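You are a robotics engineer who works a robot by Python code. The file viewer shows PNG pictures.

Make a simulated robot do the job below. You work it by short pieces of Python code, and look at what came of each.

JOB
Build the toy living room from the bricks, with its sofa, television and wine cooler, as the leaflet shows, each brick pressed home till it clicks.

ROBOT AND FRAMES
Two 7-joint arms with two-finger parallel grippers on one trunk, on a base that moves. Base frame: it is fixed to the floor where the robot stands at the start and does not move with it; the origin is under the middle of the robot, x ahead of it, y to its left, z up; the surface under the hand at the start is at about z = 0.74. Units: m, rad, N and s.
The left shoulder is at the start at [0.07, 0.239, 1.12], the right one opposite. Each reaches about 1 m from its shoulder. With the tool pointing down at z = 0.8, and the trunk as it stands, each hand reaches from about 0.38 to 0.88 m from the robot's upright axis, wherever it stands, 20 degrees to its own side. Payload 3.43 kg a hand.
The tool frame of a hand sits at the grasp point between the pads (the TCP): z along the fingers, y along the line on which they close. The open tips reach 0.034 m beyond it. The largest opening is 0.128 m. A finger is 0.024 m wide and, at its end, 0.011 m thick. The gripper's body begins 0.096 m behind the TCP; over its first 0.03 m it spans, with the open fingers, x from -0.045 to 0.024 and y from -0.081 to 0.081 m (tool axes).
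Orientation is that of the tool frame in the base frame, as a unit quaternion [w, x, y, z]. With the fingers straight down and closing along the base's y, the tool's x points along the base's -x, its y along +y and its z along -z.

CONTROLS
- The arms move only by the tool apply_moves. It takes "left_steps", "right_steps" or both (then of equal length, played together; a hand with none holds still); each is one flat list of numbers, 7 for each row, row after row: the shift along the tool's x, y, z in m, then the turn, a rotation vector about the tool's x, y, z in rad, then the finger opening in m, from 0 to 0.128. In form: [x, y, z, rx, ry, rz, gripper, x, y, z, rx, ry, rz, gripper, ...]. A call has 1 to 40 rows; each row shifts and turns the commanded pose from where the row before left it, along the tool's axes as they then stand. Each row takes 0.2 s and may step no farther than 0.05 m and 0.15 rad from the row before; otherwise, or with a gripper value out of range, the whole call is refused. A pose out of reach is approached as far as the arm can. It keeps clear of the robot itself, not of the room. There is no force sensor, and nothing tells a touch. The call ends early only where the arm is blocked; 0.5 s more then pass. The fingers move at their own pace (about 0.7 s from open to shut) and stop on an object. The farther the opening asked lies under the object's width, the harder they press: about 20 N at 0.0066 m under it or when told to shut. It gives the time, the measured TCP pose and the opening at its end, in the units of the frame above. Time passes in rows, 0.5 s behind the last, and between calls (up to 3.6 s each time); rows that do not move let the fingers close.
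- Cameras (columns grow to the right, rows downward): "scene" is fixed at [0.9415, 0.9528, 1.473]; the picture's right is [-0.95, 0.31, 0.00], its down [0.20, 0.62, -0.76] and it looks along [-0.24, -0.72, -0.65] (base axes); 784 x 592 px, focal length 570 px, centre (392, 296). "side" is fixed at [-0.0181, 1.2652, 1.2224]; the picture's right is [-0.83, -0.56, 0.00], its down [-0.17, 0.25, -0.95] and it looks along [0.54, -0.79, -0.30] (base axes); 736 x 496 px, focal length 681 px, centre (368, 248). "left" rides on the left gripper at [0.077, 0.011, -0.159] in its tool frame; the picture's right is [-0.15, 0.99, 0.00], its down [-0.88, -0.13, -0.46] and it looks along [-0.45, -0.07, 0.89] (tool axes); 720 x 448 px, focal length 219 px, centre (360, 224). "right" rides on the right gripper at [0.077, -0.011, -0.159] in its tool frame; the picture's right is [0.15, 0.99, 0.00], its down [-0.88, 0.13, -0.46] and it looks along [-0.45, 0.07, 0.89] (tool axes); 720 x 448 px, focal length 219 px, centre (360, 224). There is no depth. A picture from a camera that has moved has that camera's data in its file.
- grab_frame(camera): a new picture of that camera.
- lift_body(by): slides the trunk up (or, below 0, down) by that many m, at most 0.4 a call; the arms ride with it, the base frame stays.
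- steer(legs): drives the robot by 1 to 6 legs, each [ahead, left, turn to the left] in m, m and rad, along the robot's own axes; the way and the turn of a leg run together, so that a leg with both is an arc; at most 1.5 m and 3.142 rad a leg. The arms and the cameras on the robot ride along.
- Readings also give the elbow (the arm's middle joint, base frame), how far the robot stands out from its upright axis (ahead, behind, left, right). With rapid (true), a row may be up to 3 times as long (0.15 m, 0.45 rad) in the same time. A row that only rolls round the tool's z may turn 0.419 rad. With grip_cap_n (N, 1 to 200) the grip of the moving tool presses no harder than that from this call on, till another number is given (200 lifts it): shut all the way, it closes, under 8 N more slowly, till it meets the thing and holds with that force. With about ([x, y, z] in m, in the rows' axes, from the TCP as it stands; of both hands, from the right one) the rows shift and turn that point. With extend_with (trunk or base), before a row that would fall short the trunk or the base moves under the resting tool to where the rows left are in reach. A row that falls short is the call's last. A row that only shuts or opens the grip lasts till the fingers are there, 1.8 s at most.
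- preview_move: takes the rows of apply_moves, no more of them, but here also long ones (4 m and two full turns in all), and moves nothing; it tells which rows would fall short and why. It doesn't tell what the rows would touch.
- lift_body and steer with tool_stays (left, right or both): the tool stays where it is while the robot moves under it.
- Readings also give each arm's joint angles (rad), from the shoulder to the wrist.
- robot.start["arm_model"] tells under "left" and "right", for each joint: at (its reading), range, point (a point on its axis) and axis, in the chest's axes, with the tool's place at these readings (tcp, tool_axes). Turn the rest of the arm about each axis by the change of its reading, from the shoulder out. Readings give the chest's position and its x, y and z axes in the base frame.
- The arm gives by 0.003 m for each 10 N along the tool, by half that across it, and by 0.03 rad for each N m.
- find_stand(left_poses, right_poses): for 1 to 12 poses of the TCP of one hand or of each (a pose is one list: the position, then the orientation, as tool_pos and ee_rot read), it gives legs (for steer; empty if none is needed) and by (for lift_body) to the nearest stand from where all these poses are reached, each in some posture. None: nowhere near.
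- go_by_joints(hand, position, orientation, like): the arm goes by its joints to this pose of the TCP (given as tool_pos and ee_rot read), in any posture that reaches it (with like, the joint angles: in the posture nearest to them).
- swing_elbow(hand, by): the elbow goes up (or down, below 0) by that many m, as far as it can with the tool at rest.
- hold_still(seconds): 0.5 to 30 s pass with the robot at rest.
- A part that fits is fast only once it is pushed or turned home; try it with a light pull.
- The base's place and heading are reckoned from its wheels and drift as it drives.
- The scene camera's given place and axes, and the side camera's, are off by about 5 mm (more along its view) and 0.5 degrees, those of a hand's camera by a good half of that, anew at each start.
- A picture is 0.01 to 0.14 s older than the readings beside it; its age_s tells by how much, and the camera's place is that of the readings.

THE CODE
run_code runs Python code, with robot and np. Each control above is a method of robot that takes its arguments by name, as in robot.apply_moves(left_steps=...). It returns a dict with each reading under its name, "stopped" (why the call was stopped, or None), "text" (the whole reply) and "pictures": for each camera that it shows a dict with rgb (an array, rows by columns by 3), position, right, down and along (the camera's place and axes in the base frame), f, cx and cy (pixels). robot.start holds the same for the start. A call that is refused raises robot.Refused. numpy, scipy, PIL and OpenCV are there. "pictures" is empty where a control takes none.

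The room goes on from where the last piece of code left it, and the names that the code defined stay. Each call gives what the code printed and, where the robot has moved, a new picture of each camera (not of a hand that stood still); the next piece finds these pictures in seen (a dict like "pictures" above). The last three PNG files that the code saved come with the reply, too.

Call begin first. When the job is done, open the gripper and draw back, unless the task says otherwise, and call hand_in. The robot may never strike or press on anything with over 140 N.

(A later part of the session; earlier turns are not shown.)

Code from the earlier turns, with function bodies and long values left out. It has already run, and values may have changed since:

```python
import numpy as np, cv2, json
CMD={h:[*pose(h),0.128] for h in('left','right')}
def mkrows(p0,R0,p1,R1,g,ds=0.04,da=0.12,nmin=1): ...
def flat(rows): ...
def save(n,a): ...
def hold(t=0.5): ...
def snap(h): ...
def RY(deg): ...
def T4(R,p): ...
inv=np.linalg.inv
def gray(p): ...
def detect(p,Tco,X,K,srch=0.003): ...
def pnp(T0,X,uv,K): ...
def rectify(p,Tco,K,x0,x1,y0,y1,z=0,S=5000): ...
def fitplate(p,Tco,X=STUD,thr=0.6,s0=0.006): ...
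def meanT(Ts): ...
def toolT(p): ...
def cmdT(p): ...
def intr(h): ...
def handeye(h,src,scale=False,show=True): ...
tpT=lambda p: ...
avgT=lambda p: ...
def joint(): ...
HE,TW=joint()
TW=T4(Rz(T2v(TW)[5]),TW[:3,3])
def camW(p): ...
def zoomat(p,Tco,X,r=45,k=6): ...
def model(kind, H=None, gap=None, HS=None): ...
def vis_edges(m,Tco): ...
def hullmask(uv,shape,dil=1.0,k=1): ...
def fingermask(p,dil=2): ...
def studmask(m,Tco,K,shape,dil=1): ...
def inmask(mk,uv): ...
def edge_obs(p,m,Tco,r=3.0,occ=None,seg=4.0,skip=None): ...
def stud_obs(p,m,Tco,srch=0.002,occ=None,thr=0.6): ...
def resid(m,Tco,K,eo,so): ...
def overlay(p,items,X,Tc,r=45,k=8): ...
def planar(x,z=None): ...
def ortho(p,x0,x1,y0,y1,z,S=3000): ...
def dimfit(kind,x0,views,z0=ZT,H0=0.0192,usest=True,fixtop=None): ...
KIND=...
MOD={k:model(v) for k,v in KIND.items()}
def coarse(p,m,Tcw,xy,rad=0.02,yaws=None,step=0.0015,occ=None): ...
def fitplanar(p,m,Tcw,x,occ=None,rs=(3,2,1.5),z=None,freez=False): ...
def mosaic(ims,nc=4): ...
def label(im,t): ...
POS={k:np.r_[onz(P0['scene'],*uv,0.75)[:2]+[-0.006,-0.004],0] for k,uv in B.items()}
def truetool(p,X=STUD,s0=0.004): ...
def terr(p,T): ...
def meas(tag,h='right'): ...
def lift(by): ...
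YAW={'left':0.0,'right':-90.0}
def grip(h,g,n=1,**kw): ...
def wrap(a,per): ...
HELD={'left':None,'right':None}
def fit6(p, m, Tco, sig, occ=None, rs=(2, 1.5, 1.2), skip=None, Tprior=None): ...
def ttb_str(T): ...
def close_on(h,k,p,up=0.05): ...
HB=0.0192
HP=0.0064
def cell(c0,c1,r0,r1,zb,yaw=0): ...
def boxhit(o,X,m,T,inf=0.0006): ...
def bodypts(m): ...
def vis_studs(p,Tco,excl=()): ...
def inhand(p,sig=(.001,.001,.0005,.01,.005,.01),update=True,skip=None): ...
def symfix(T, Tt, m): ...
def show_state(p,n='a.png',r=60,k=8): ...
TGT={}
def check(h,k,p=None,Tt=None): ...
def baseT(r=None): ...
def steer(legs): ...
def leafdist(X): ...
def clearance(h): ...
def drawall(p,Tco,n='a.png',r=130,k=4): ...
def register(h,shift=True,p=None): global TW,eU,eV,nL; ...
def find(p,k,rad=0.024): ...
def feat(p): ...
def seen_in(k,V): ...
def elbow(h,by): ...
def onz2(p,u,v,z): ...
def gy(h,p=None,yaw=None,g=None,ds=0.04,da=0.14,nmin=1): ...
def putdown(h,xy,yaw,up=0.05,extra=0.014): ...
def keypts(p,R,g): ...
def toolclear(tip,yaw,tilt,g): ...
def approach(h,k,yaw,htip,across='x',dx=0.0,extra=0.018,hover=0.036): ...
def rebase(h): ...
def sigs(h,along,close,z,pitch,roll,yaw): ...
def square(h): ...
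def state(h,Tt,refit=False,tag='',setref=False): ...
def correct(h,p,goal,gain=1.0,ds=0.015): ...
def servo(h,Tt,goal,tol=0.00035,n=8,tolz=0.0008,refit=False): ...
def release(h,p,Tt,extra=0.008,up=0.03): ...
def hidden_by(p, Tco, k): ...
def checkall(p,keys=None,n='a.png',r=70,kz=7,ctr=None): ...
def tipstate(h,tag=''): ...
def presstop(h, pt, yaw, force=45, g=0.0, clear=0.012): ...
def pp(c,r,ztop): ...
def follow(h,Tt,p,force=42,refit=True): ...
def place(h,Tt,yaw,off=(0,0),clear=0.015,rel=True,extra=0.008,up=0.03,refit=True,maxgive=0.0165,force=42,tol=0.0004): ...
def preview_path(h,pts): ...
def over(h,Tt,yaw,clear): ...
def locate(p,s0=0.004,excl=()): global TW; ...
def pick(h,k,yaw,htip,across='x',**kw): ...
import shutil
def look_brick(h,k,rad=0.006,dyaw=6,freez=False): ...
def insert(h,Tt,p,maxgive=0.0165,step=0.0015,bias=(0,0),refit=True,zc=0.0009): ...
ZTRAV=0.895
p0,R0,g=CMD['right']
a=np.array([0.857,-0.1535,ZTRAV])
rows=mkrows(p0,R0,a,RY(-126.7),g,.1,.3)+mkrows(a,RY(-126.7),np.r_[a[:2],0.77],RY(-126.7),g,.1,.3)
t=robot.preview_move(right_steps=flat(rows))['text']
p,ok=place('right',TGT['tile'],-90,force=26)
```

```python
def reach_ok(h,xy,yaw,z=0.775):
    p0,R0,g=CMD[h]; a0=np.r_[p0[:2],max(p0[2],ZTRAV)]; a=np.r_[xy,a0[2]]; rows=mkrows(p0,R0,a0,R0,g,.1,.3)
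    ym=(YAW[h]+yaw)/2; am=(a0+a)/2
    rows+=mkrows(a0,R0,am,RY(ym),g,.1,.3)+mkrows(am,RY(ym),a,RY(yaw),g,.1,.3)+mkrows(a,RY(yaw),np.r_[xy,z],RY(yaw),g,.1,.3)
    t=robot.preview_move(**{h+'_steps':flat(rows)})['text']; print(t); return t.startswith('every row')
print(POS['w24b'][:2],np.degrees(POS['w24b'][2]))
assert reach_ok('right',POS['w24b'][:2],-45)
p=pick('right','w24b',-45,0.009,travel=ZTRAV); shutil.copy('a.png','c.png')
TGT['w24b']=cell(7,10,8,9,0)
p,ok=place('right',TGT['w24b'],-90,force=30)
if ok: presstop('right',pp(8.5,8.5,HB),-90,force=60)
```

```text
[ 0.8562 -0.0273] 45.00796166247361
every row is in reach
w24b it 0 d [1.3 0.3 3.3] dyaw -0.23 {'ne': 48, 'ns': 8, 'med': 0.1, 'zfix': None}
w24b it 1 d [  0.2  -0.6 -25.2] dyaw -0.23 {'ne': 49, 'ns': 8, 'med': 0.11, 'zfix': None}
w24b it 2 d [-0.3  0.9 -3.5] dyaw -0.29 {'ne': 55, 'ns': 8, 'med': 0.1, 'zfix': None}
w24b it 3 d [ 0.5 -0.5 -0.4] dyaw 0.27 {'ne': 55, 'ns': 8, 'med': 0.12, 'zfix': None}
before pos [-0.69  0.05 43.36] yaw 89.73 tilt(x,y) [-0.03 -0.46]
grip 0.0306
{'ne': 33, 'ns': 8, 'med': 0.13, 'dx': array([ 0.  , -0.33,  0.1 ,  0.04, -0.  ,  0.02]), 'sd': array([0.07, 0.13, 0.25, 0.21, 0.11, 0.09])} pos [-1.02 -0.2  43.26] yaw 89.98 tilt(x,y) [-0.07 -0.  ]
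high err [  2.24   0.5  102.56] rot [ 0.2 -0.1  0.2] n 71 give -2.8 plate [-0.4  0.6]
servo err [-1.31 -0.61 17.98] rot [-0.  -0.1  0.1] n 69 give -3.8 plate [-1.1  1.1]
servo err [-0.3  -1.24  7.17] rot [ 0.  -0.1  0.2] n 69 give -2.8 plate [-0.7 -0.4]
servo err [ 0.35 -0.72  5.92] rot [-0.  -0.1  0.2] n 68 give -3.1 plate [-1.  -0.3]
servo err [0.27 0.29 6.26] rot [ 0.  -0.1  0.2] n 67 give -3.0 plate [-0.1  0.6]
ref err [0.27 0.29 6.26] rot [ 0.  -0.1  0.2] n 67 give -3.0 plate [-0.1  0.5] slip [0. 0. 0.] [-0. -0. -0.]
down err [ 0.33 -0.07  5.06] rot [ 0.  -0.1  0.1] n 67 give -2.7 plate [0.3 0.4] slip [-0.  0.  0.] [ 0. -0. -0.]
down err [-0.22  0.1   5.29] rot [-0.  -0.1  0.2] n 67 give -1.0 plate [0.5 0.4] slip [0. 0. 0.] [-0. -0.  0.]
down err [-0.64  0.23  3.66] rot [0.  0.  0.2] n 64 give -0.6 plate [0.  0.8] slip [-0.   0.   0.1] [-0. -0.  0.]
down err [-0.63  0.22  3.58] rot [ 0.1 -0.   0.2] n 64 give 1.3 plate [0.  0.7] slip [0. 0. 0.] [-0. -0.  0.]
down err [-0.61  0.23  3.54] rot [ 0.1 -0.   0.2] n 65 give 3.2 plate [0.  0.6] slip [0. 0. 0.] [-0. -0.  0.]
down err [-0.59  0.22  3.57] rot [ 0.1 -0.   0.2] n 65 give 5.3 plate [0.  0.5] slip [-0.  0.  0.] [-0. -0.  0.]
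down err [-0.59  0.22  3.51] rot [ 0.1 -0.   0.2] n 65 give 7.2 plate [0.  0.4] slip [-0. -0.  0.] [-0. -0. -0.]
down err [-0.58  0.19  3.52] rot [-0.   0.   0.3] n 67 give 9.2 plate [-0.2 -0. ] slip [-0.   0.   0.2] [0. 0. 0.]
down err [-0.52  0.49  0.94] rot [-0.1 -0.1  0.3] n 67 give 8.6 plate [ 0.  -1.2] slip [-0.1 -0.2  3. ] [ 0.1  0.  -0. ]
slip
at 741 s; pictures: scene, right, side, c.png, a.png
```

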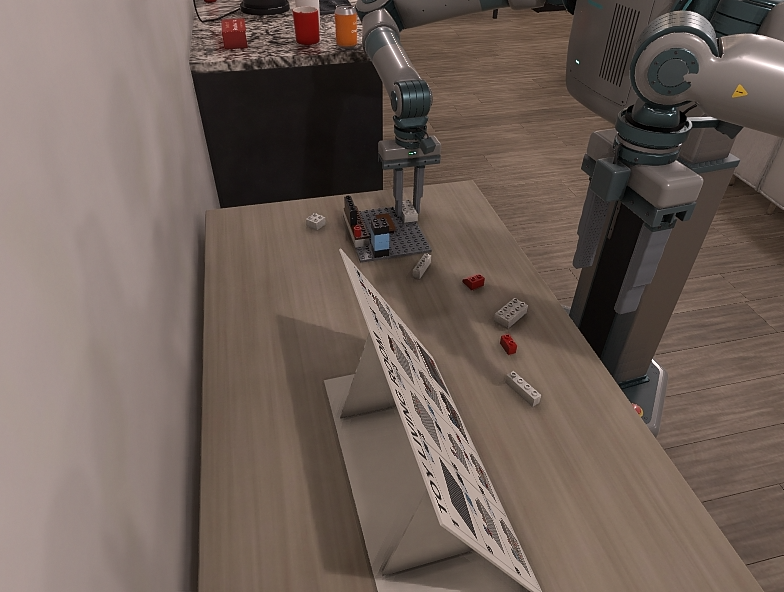

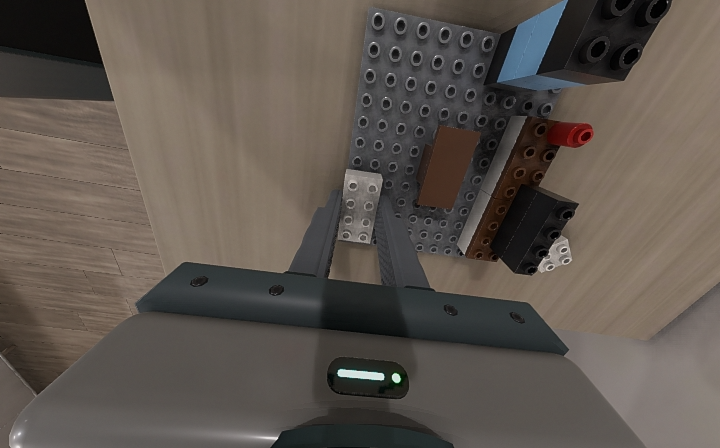

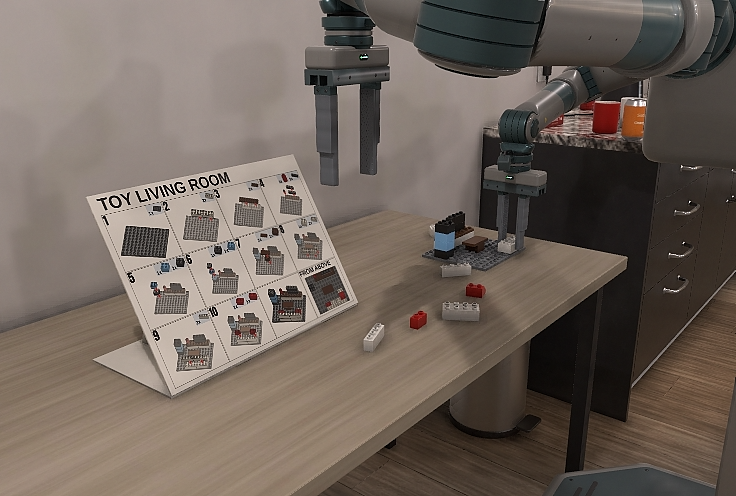

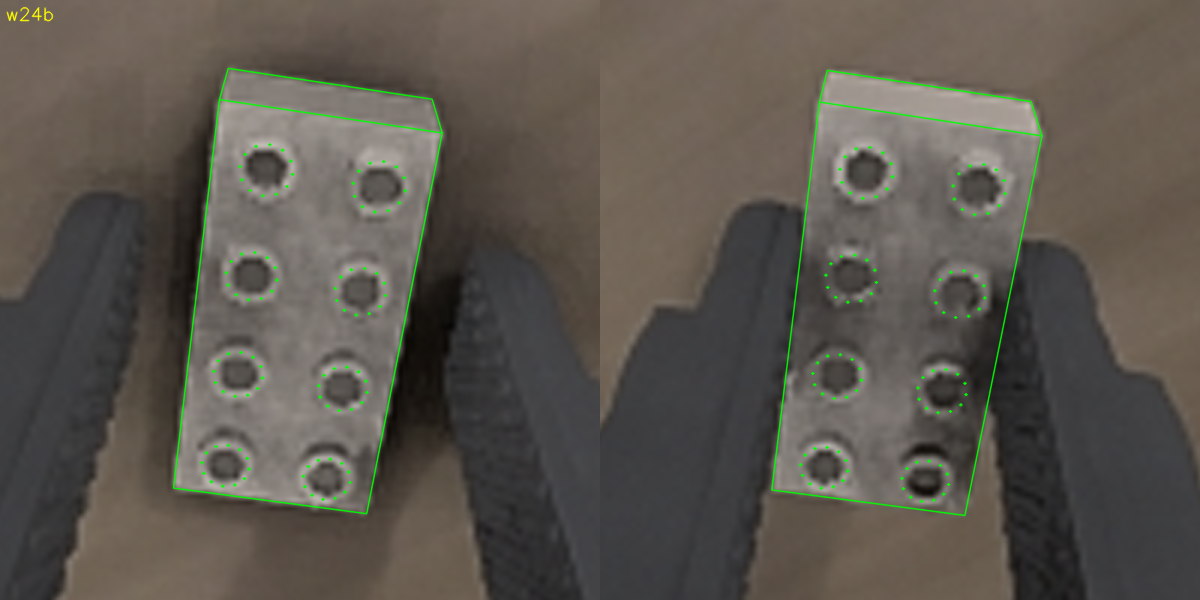

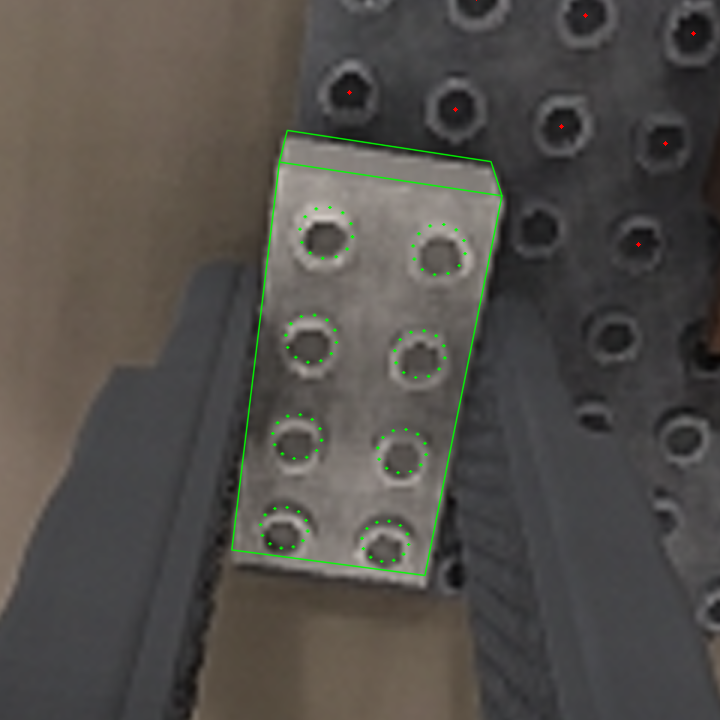

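```python
h='right';Tt=TGT['w24b']
HELD[h]['T']=HELD[h]['T']@T4(np.eye(3),[0,0,0.0027])
gy(h,CMD[h][0]+[0,0,p['give']-p['g0']+0.006],ds=0.004); hold(0.5); p=snap(h)
Tcb,inf=inhand(p,sigs(h,.0004,.0002,.0007,.006,.002,.002)); print(inf,ttb_str(HELD[h]['T'])); HELD[h].pop('ref')
def insert(h,Tt,p,maxgive=0.0125,step=0.0015,bias=(0,0),refit=True,zc=0.0009):
    if refit: p=state(h,Tt,True,tag='ref',setref=True)
    g0=p['give']; tries=0
    for i in range(40):
        z=p['e_'][2]; gv=p['give']-g0
        d=-TW[:3,:3]@np.r_[p['e_'][:2]-bias,0]*(0.4 if z>0.0042 and gv<0.0012 else 0)
        gy(h,CMD[h][0]+d+[0,0,-(step if gv<0.002 else 0.002)]); p=state(h,Tt,refit,tag='down'); p['g0']=g0
        z1=p['e_'][2]; gv1=p['give']-g0
        if refit and (p['slip'][2]>0.0018 or abs(p['slip'][3:5]).max()>0.04): print('slip'); return p,False
        if (z1<zc and gv1>0.0012) or (gv>0.002 and z-z1>0.002 and z1<0.002): print('CLICK'); return p,True
        if 0.003<gv1<0.0056 and z1>0.003 and np.abs(p['e_'][:2]).max()>0.0005:
            tries+=1; print('off centre, lift and retry')
            gy(h,CMD[h][0]+[0,0,gv1+0.002],ds=0.004)
            if tries>3: return p,False
            p=servo(h,Tt,np.r_[bias,0.0058],tol=0.0003); g0=p['give']; continue
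        if z1>0.0042 and gv1>0.006: print('sits on top'); return p,False
        if gv1>maxgive: print('max give'); return p,False
    return p,False
p=servo(h,Tt,np.array([0,0,0.006]),tol=0.0003); p,ok=insert(h,Tt,p); show_state(p,'a.png',60,6)
```

```text
{'ne': 31, 'ns': 8, 'med': 0.12, 'dx': array([-0.04, -0.15,  0.71, -0.22, -0.02, -0.  ]), 'sd': array([0.08, 0.16, 0.35, 0.26, 0.11, 0.1 ])} pos [-1.17 -0.24 39.85] yaw 89.98 tilt(x,y) [ 0.15 -0.02]
servo err [-0.7   0.12 10.74] rot [-0.2 -0.1  0.2] n 68 give -2.6 plate [-0.5 -0.1]
servo err [-0.02 -0.12  6.21] rot [-0.2 -0.   0.2] n 67 give -2.4 plate [ 0.4 -0.8]
ref err [-0.02 -0.12  6.21] rot [-0.2 -0.   0.2] n 67 give -2.4 plate [ 0.3 -0.7] slip [-0. -0.  0.] [-0.  0.  0.]
down err [-0.54  0.05  4.66] rot [-0.3 -0.1  0.1] n 66 give -2.5 plate [-0.2  0.3] slip [ 0.  -0.  -0.1] [ 0.  0. -0.]
down err [-0.02 -0.04  3.87] rot [-0.2 -0.1  0.2] n 65 give -1.8 plate [-0.2  0.7] slip [ 0. -0. -0.] [ 0.  0. -0.]
down err [ 0.09 -0.26  3.61] rot [-0.3 -0.1  0. ] n 66 give -0.5 plate [-0.1  0.7] slip [ 0.  -0.  -0.1] [ 0.1  0.  -0. ]
down err [ 0.1  -0.25  3.25] rot [-0.3 -0.1  0. ] n 67 give 0.6 plate [-1.1  0.5] slip [ 0. -0. -0.] [ 0.  0. -0.]
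down err [ 0.11 -0.24  3.07] rot [-0.3 -0.   0. ] n 67 give 2.4 plate [-0.9  0.4] slip [ 0.  -0.  -0.1] [ 0.1  0.  -0. ]
down err [ 0.1  -0.23  2.92] rot [-0.3 -0.2  0. ] n 67 give 4.3 plate [-0.5 -0.3] slip [ 0.  -0.  -0.1] [ 0.1 -0.  -0. ]
down err [ 0.09 -0.23  2.78] rot [-0.4 -0.1  0. ] n 67 give 6.1 plate [ 0.2 -0.2] slip [ 0.  -0.  -0.1] [ 0.  0. -0.]
down err [ 0.12 -0.23 -0.04] rot [-0.3 -0.1  0. ] n 68 give 5.3 plate [-0.2 -0.5] slip [ 0.  -0.1 -0.2] [ 0.1  0.  -0. ]
CLICK
at 748 s; pictures: scene, right, side, a.png
```

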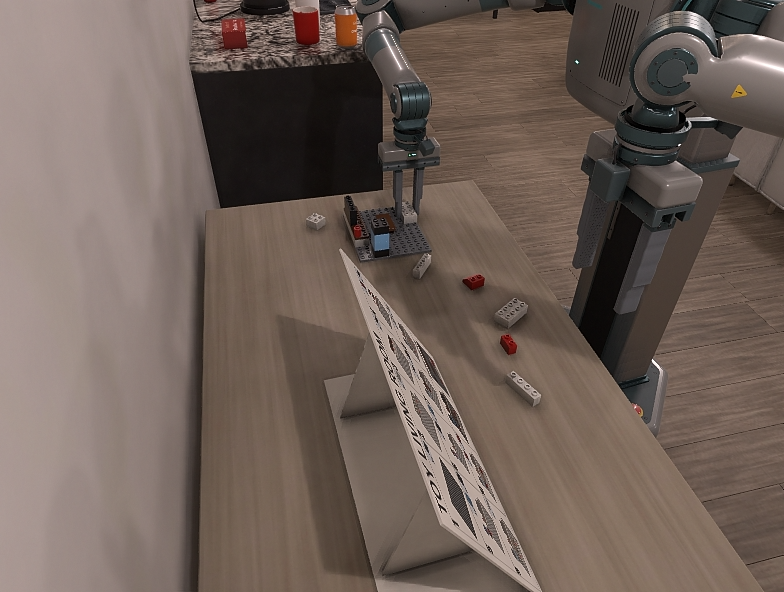

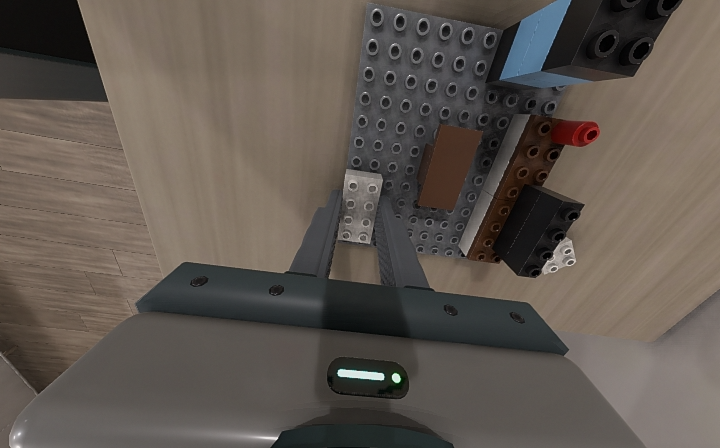

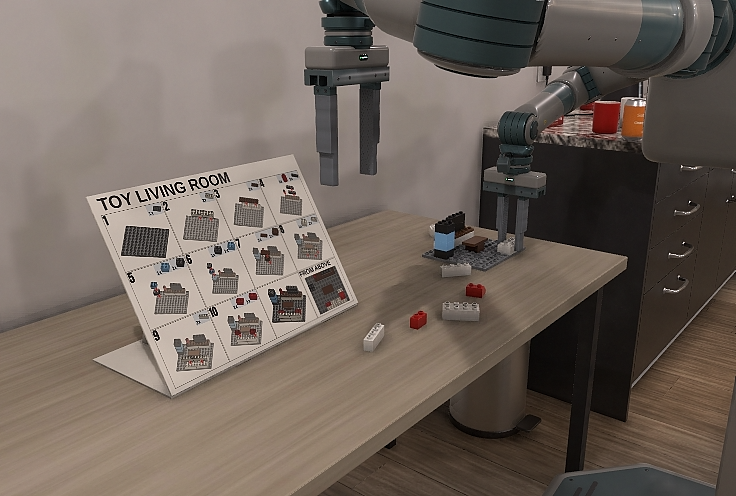

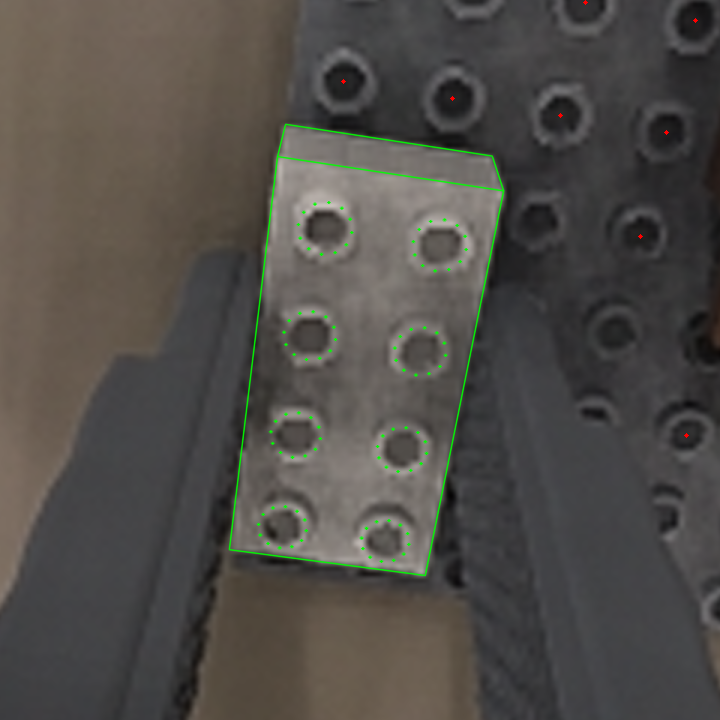

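```python
q=release(h,p,Tt); save('b.png',q['ov'])
presstop('right',pp(8.5,8.5,HB),-90,force=60)
for k in('w24d','w22','w14a','w14b','r12','slope'): print(k,POS[k][:2],round(np.degrees(POS[k][2]),1))
reach_ok('right',POS['w24d'][:2],-151)
```

```text
unloaded err [ 0.11 -0.23 -0.04] rot [-0.3 -0.1  0. ] n 68 give -1.4 plate [-0.2 -0.5] slip [ 0.  -0.1 -0.2] [ 0.1  0.  -0. ]
check w24b {'ne': 47, 'ns': 8, 'med': 0.11, 'dx': array([ 0.11, -0.05,  0.41, -0.24, -0.1 ,  0.02]), 'sd': array([0.15, 0.18, 0.42, 0.31, 0.41, 0.12])}
xy [-0.  -0.4] 3N 1.25 | 5N 0.12 | 12N 0.08 | 19N 0.13 | 25N 0.11 | 32N 0.02 | 38N -0.03 | 45N 0.02 | 52N -0.04 | 58N 0.03
eased 7N 0.08
w24d [0.4698 0.2622] 119.1
w22 [ 0.7574 -0.1587] 38.5
w14a [0.5802 0.0742] 138.0
w14b [0.5356 0.4363] 17.3
r12 [0.5115 0.3349] 2.0
slope [0.4965 0.1473] 283.5
every row is in reach
at 762 s; pictures: scene, right, side, b.png
```

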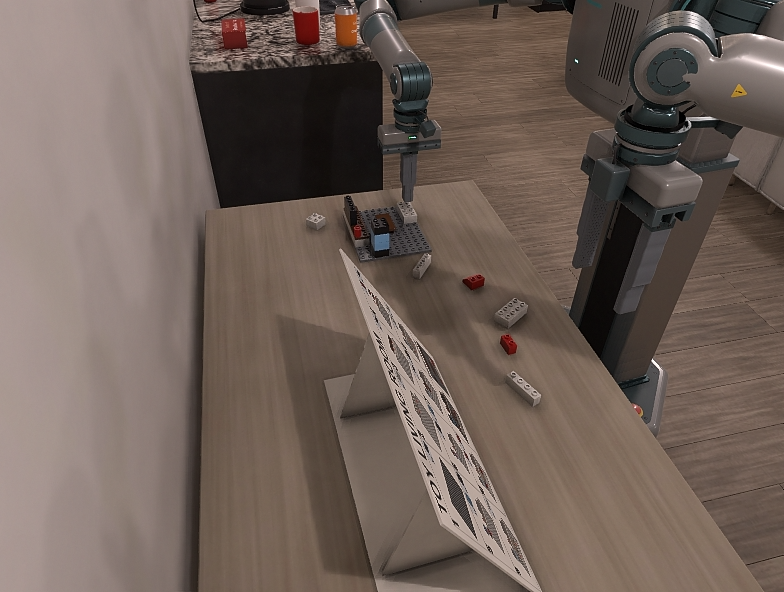

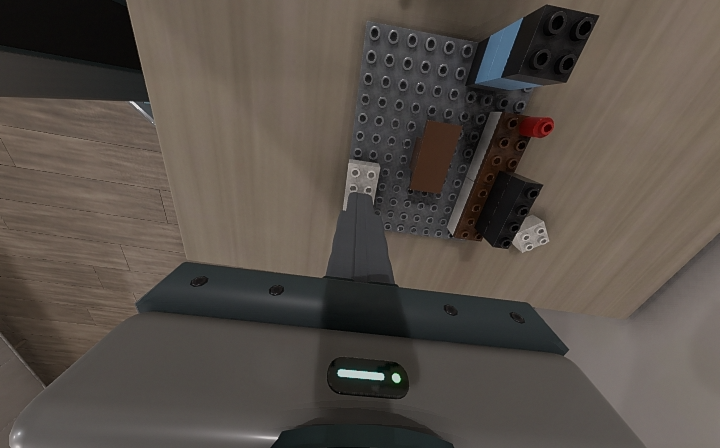

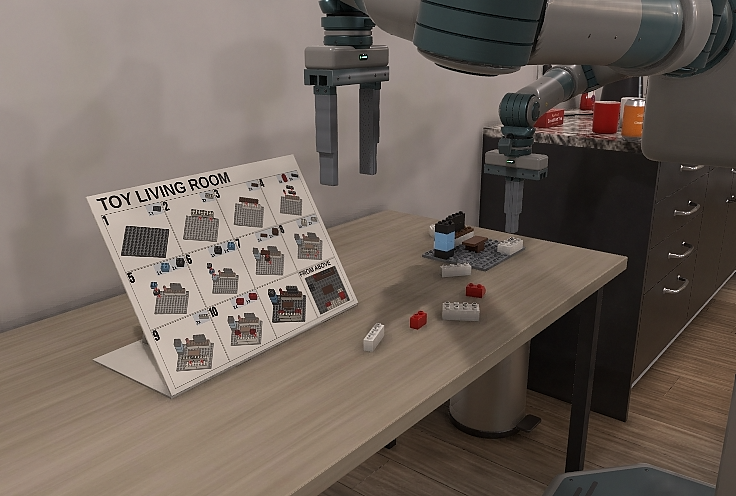

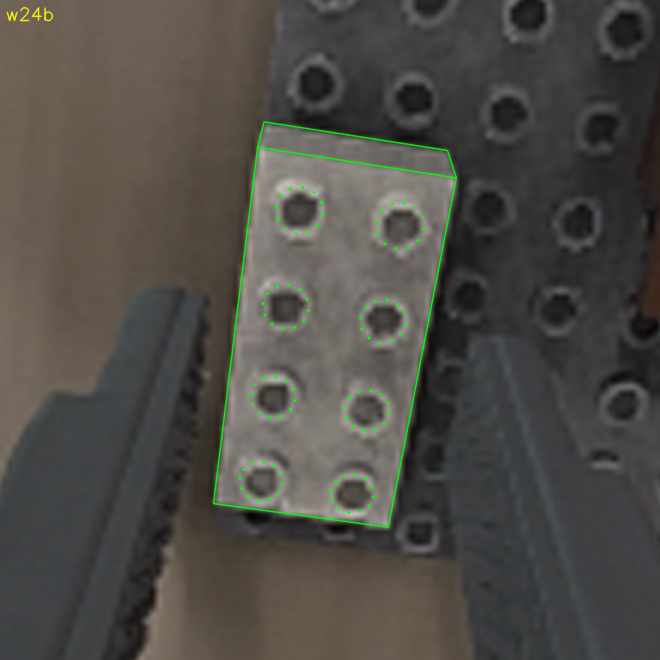

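```python
def place(h,Tt,yaw,off=(0,0),clear=0.015,rel=True,extra=0.008,up=0.03,refit=True,maxgive=0.0125,force=30,tol=0.0004,bias=(0,0)):
    off=np.array(off,float); k=HELD[h]['k']; bias=np.array(bias,float)
    over(h,T4(np.eye(3),[*off,0])@Tt,yaw,clear)
    if off.any() or clear>0.016:
        p=servo(h,Tt,np.r_[off,clear],tol=0.0006,n=4,tolz=0.002)
        correct(h,p,np.r_[off,0.010],0.5,ds=0.006)
    p=servo(h,Tt,np.r_[off*0.12+bias,0.0062],tol=tol)
    p,ok=insert(h,Tt,p,bias=off*0.05+bias,refit=refit,maxgive=maxgive)
    if ok: p=follow(h,Tt,p,force,refit)
    show_state(p,'a.png',60,6)
    if ok and rel:
        q=release(h,p,Tt,extra,up); save('b.png',q['ov'])
    return p,ok
p=pick('right','w24d',-150.9,0.009,travel=ZTRAV); shutil.copy('a.png','c.png')
TGT['w24d']=cell(3,6,8,9,0)
p,ok=place('right',TGT['w24d'],-90,off=(0,0.0025),clear=0.03,bias=(0.00012,0))
if ok: presstop('right',pp(4.5,8.5,HB),-90,force=60)
```

```text
w24d it 0 d [1.5 0.7 2.8] dyaw -0.34 {'ne': 50, 'ns': 8, 'med': 0.09, 'zfix': np.float64(-0.19)}
w24d it 1 d [ -0.3  -0.7 -24.9] dyaw 0.04 {'ne': 50, 'ns': 8, 'med': 0.09, 'zfix': np.float64(0.53)}
w24d it 2 d [-0.4  0.5 -3.2] dyaw 0.1 {'ne': 53, 'ns': 8, 'med': 0.12, 'zfix': np.float64(0.03)}
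w24d it 3 d [-0.2  0.4  0.1] dyaw 0.06 {'ne': 54, 'ns': 8, 'med': 0.11, 'zfix': np.float64(0.35)}
before pos [ 0.07 -0.46 42.94] yaw -90.06 tilt(x,y) [-0.07  0.15]
grip 0.0305
{'ne': 34, 'ns': 8, 'med': 0.09, 'dx': array([-0.06, -0.09,  0.13,  0.04, -0.02,  0.01]), 'sd': array([0.07, 0.12, 0.26, 0.2 , 0.11, 0.09])} pos [ 0.16 -0.14 42.81] yaw -90.01 tilt(x,y) [-0.03  0.02]
high err [  0.82  -1.55 103.2 ] rot [ 0.1 -0.1  0.1] n 37 give -2.6 plate [-0.1 -0.9]
servo err [ 0.17  2.29 33.92] rot [-0.1 -0.1  0. ] n 40 give -2.7 plate [-0.5 -0.5]
servo err [-0.27  2.18 30.04] rot [-0.1 -0.2  0. ] n 43 give -2.6 plate [-0.1  0.7]
servo err [ 0.32  3.79 10.47] rot [-0.1 -0.  -0. ] n 37 give -2.1 plate [0.8 0.3]
servo err [0.22 0.43 6.25] rot [ 0.  -0.1  0.1] n 38 give -2.1 plate [-0.2  0.9]
ref err [0.21 0.44 6.33] rot [ 0.  -0.1  0.1] n 37 give -2.0 plate [-0.1  0.7] slip [0. 0. 0.] [ 0.  0. -0.]
down err [-0.38 -0.36  4.59] rot [ 0.  -0.1  0. ] n 40 give -2.2 plate [-0.9 -0.1] slip [0. 0. 0.] [ 0.1 -0.  -0. ]
down err [ 0.24 -0.46  2.87] rot [-0.1 -0.1  0.1] n 39 give -2.5 plate [0.2 0.1] slip [ 0.  -0.   0.1] [ 0.1  0.  -0. ]
down err [ 0.22 -0.46  2.83] rot [-0.1 -0.2  0. ] n 39 give -1.0 plate [0.2 0.2] slip [ 0. -0.  0.] [ 0.1 -0.  -0. ]
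down err [ 0.2  -0.46  2.69] rot [-0.1 -0.2  0. ] n 40 give 0.4 plate [-0.   0.1] slip [ 0.  -0.   0.1] [ 0.1 -0.  -0. ]
down err [ 0.21 -0.45  2.5 ] rot [-0.1 -0.2  0. ] n 39 give 2.2 plate [-0.1  0.1] slip [ 0.  -0.   0.1] [ 0.1 -0.  -0. ]
down err [ 0.21 -0.44  2.17] rot [-0.1 -0.2  0. ] n 40 give 3.8 plate [-0.3  0.1] slip [ 0.  -0.   0.1] [ 0.1 -0.  -0. ]
down err [ 0.21 -0.44  2.  ] rot [-0.1 -0.2  0. ] n 40 give 5.7 plate [0.1 0.1] slip [ 0.  -0.   0.1] [ 0.1  0.  -0. ]
down err [ 0.2  -0.41 -0.69] rot [-0.1 -0.1  0. ] n 35 give 5.0 plate [-0.1  0.2] slip [ 0.  -0.   0.1] [ 0.  0. -0.]
CLICK
home err [ 0.2  -0.41 -0.71] rot [-0.1 -0.1  0. ] n 35 give 7.0 plate [-0.   0.2] slip [ 0. -0.  0.] [-0.  0. -0.]
unloaded err [ 0.23 -0.43 -0.71] rot [-0.1 -0.1  0.1] n 34 give -1.0 plate [-0.1  0.2] slip [0. 0. 0.] [ 0.  0. -0.]
check w24d {'ne': 50, 'ns': 8, 'med': 0.1, 'dx': array([ 0.08, -0.05, -0.01, -0.09, -0.2 ,  0.08]), 'sd': array([0.15, 0.18, 0.46, 0.35, 0.41, 0.12])}
xy [-0.3 -0.1] 1N 0.80 | 5N 0.19 | 12N 0.14 | 18N 0.13 | 25N 0.07 | 32N 0.22 | 38N 0.16 | 45N 0.16 | 52N 0.11 | 58N 0.08
eased 7N 0.18
at 797 s; pictures: scene, right, side, c.png, a.png, b.png
```

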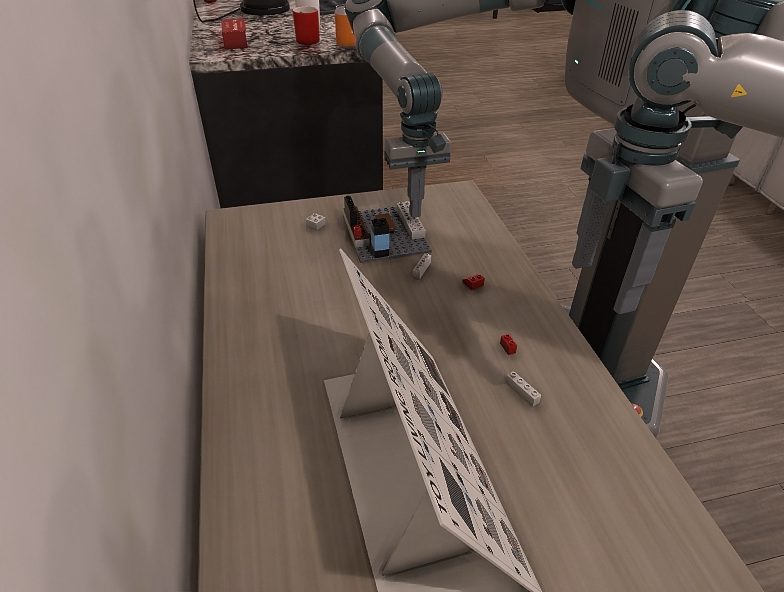

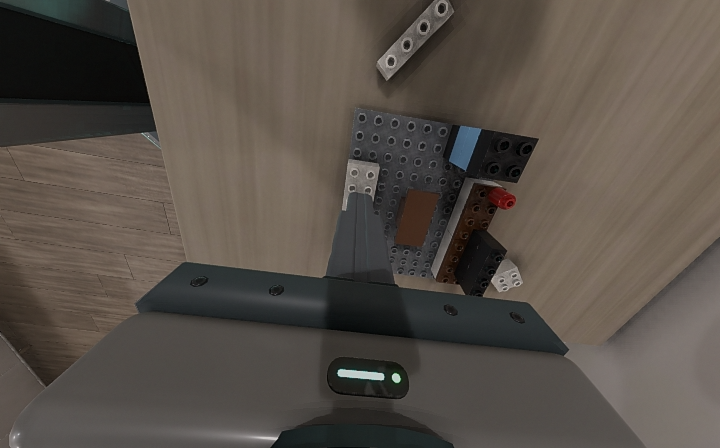

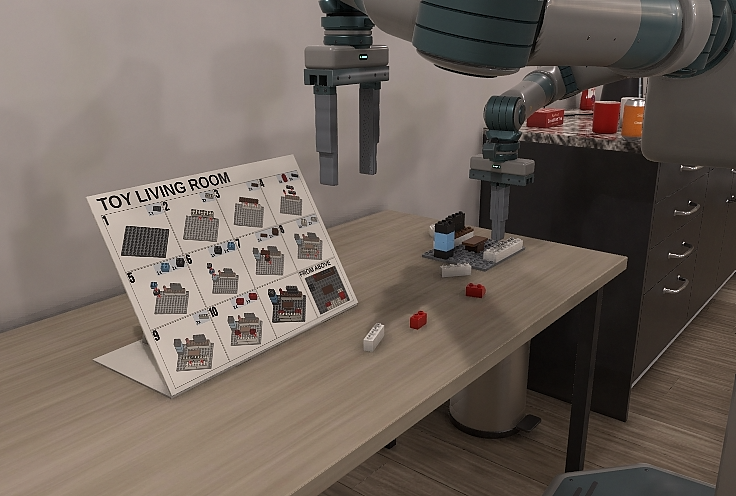

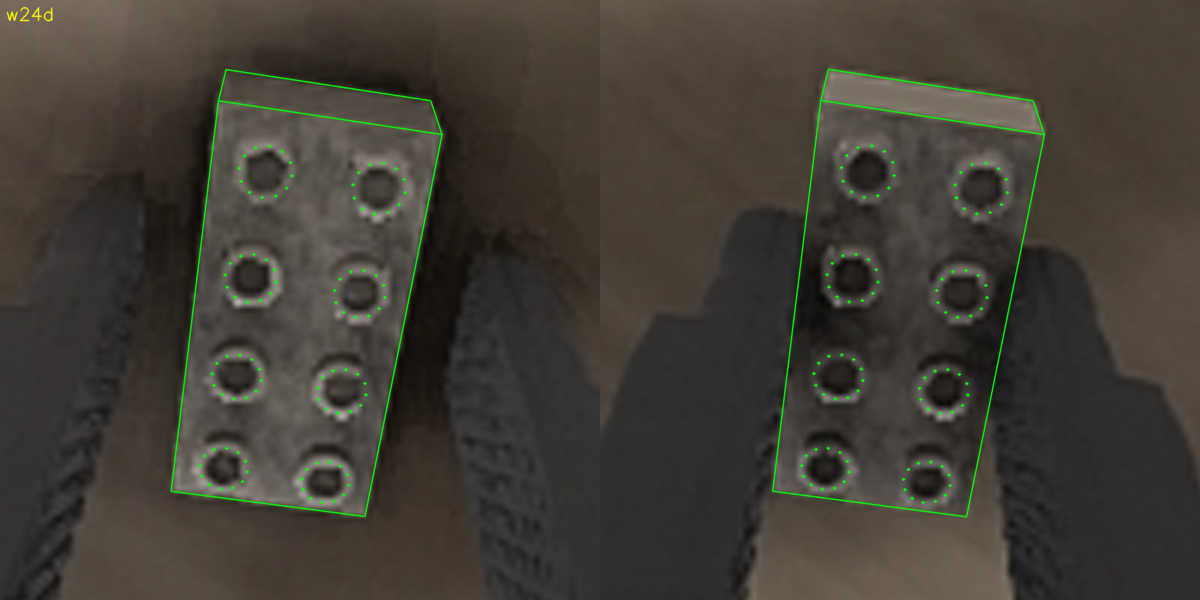

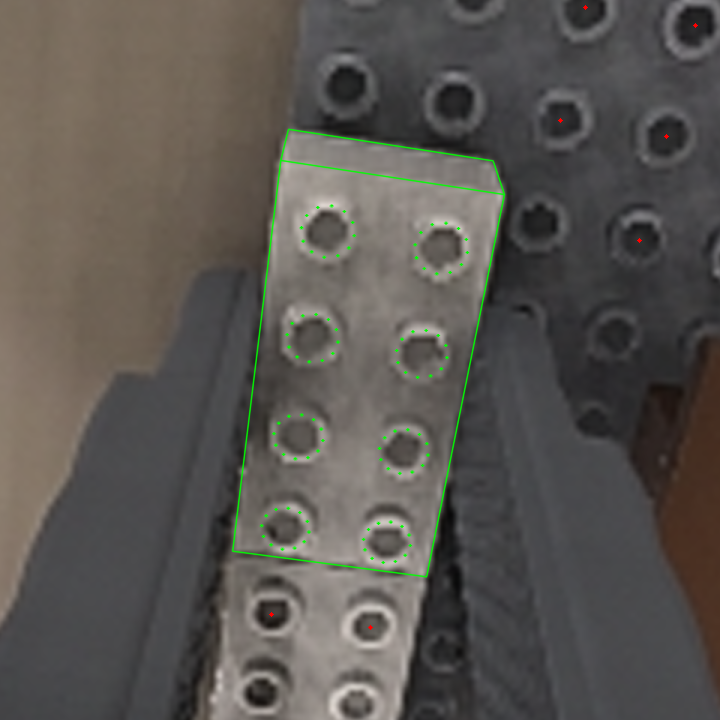

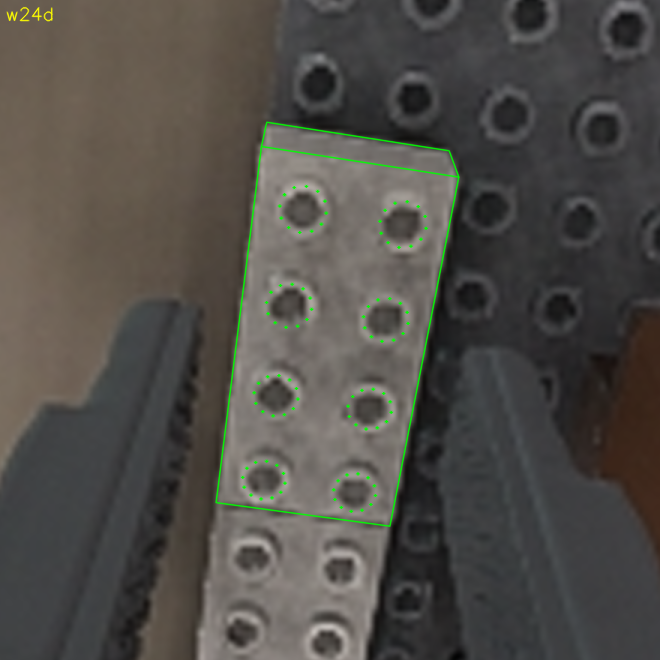

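```python
p=pick('right','w22',-51.5,0.009,travel=ZTRAV)
TGT['w22']=cell(9,10,6,7,0)
def nvis(h,Tt,yaw):
    R=RY(yaw); Ttool=T4(R,Tt[:3,3]+[0,0,0.003]-R@HELD[h]['T'][:3,3]); Tco=inv(Ttool@HE[h])
    X=vis_studs(snapcache[h],Tco); return len(X),np.round(X.min(0)*1000),np.round(X.max(0)*1000)
snapcache={'right':p}
for y in(0,-180): print(y,nvis('right',TGT['w22'],y))
```

```text
w22 it 0 d [-1.3  0.5  1.2] dyaw -0.7 {'ne': 36, 'ns': 4, 'med': 0.1, 'zfix': None}
w22 it 1 d [ -0.    0.2 -24.7] dyaw 0.14 {'ne': 35, 'ns': 4, 'med': 0.09, 'zfix': None}
w22 it 2 d [ 1.3 -0.4 -3. ] dyaw 0.13 {'ne': 36, 'ns': 4, 'med': 0.09, 'zfix': None}
w22 it 3 d [-0.4  0.7  1.5] dyaw 0.07 {'ne': 40, 'ns': 4, 'med': 0.08, 'zfix': None}
w22 it 4 d [-0.   0.  -0.6] dyaw 0.24 {'ne': 37, 'ns': 4, 'med': 0.1, 'zfix': None}
before pos [ 0.01  0.01 43.63] yaw -90.24 tilt(x,y) [-0.   -0.08]
grip 0.0306
{'ne': 22, 'ns': 4, 'med': 0.12, 'dx': array([-0.01,  0.04, -0.08, -0.03,  0.  , -0.01]), 'sd': array([0.1 , 0.14, 0.28, 0.21, 0.11, 0.11])} pos [-0.04 -0.19 43.71] yaw -89.99 tilt(x,y) [-0.03 -0.  ]
0 (44, array([-72., -88.,   0.]), array([40., 88., 19.]))
-180 (71, array([-72., -88.,   0.]), array([72., 88., 45.]))
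at 808 s; pictures: scene, right, side, a.png
```

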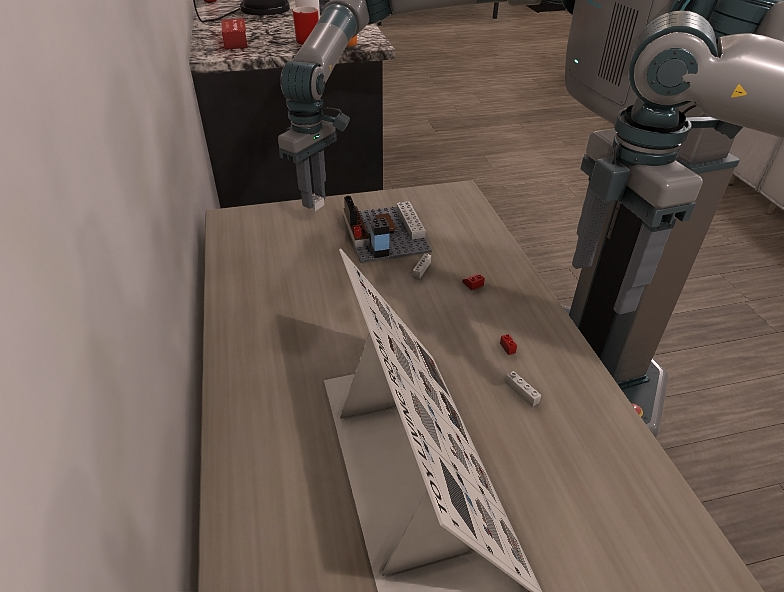

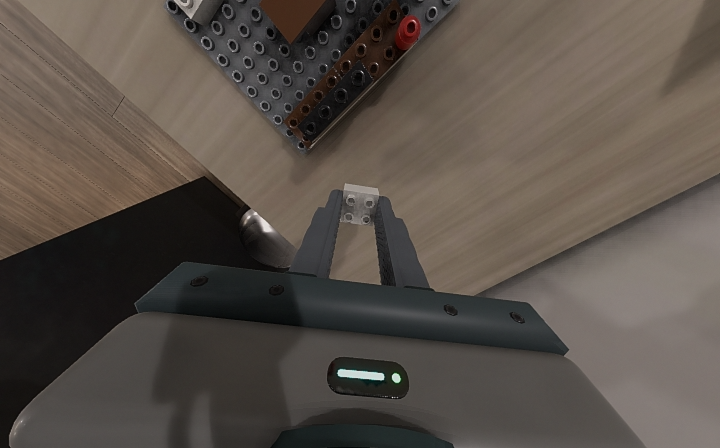

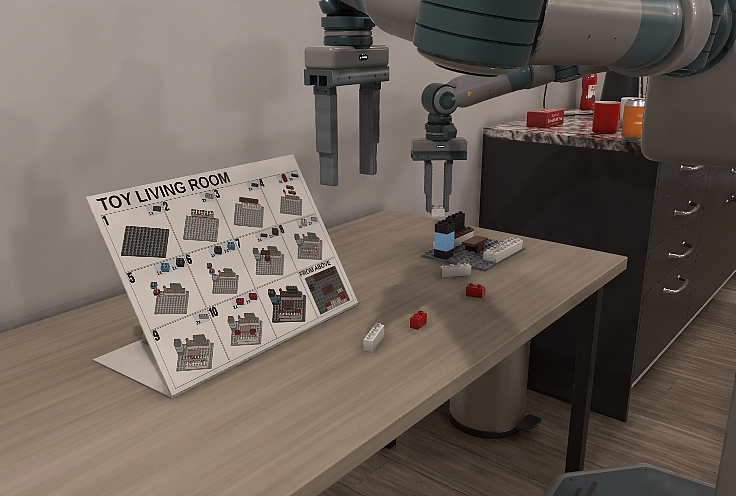

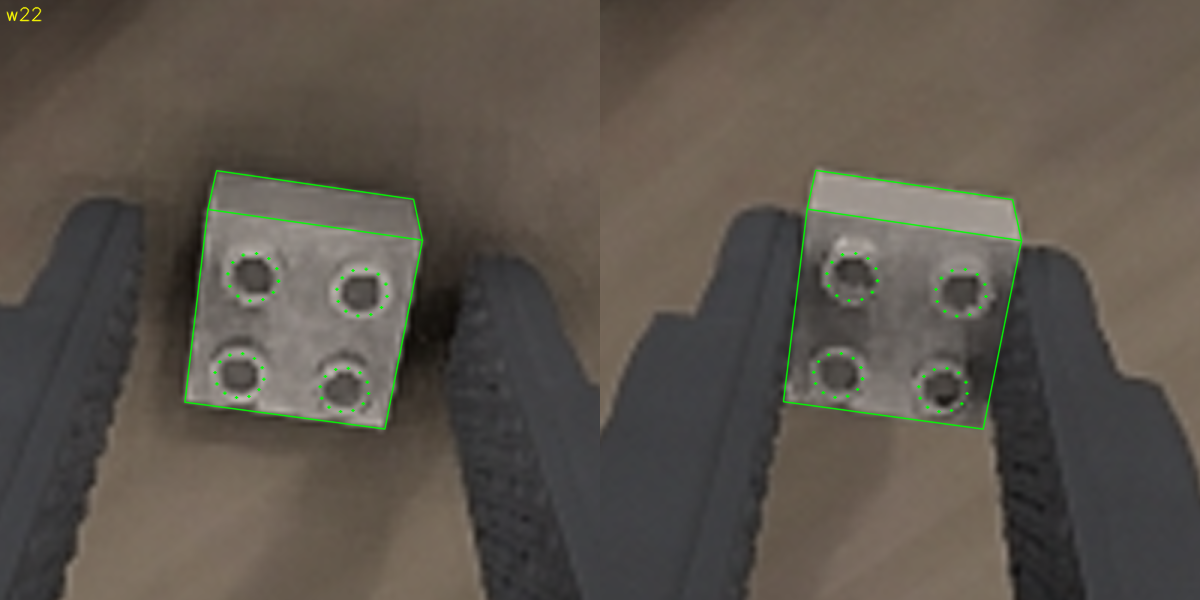

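```python
p,ok=place('right',TGT['w22'],-180,off=(0.002,0),clear=0.032,extra=0.006,up=0.03)
if ok: presstop('right',pp(9.5,6.4,HB),-180,force=48)
```

```text
high err [  0.78  -2.09 103.42] rot [-0.2 -0.1  0.3] n 73 give -1.5 plate [-0.2 -0.4]
servo err [ 1.49  0.64 37.16] rot [-0.1  0.   0.3] n 69 give -0.3 plate [ 0.4 -0.5]
servo err [ 2.13  0.45 31.08] rot [-0.1 -0.   0.3] n 70 give -1.2 plate [-0.4  0.1]
servo err [ 1.35 -0.42  9.79] rot [-0.1  0.   0.3] n 68 give -1.4 plate [ 0.2 -0.7]
servo err [ 1.41 -0.28  6.43] rot [-0.1  0.1  0.3] n 67 give -1.2 plate [-0.   0.3]
servo err [0.27 0.05 5.55] rot [-0.1  0.   0.3] n 71 give -1.8 plate [0.2 0.8]
ref err [0.26 0.05 5.55] rot [-0.1  0.   0.3] n 71 give -1.8 plate [0.2 0.7] slip [0. 0. 0.] [-0. -0.  0.]
down err [0.02 0.09 5.45] rot [-0.1  0.   0.3] n 71 give -0.4 plate [0.2 0.6] slip [-0.   0.  -0.1] [-0. -0.  0.]
down err [0.05 0.04 3.65] rot [-0.   0.1  0.3] n 68 give -0.7 plate [0.2 0.1] slip [-0. -0.  0.] [ 0.1 -0.   0. ]
down err [0.06 0.04 3.25] rot [-0.   0.1  0.2] n 70 give 0.4 plate [0.1 0.1] slip [-0.   0.   0.1] [ 0.1 -0.   0. ]
down err [0.06 0.04 3.04] rot [-0.1  0.2  0.2] n 71 give 2.1 plate [-0.6 -0.1] slip [-0.  -0.   0.1] [ 0.1 -0.   0. ]
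down err [0.03 0.08 0.71] rot [-0.1 -0.   0.2] n 68 give 1.8 plate [ 0.3 -0.5] slip [-0.   0.1 -0.5] [-0.1 -0.  -0. ]
CLICK
home err [0.03 0.08 0.66] rot [-0.1 -0.   0.2] n 67 give 3.8 plate [ 0.3 -0.5] slip [-0.   0.1 -0.6] [-0.2 -0.   0. ]
home err [ 0.04  0.08 -0.12] rot [-0.  -0.   0.2] n 69 give 5.0 plate [-0.1 -0.2] slip [-0.   0.1 -0.8] [-0.3 -0.  -0. ]
home err [ 0.04  0.08 -0.18] rot [-0.1  0.   0.2] n 69 give 6.9 plate [-0.1 -0.1] slip [-0.   0.1 -0.4] [-0.1 -0.   0. ]
unloaded err [ 0.05 -0.   -0.22] rot [-0.2  0.   0.2] n 67 give -0.9 plate [ 0. -0.] slip [-0.   0.1 -0.6] [-0.2  0.  -0. ]
check w22 {'ne': 34, 'ns': 4, 'med': 0.12, 'dx': array([0.12, 0.01, 0.07, 0.01, 0.2 , 0.01]), 'sd': array([0.23, 0.17, 0.74, 0.44, 0.43, 0.16])}
xy [-0.1  0.2] 1N 1.27 | 4N 0.25 | 10N 0.18 | 17N 0.21 | 24N 0.22 | 31N 0.22 | 37N 0.15 | 44N 0.16 | 50N 0.09
eased 7N 0.18
at 835 s; pictures: scene, right, side, a.png, b.png
```

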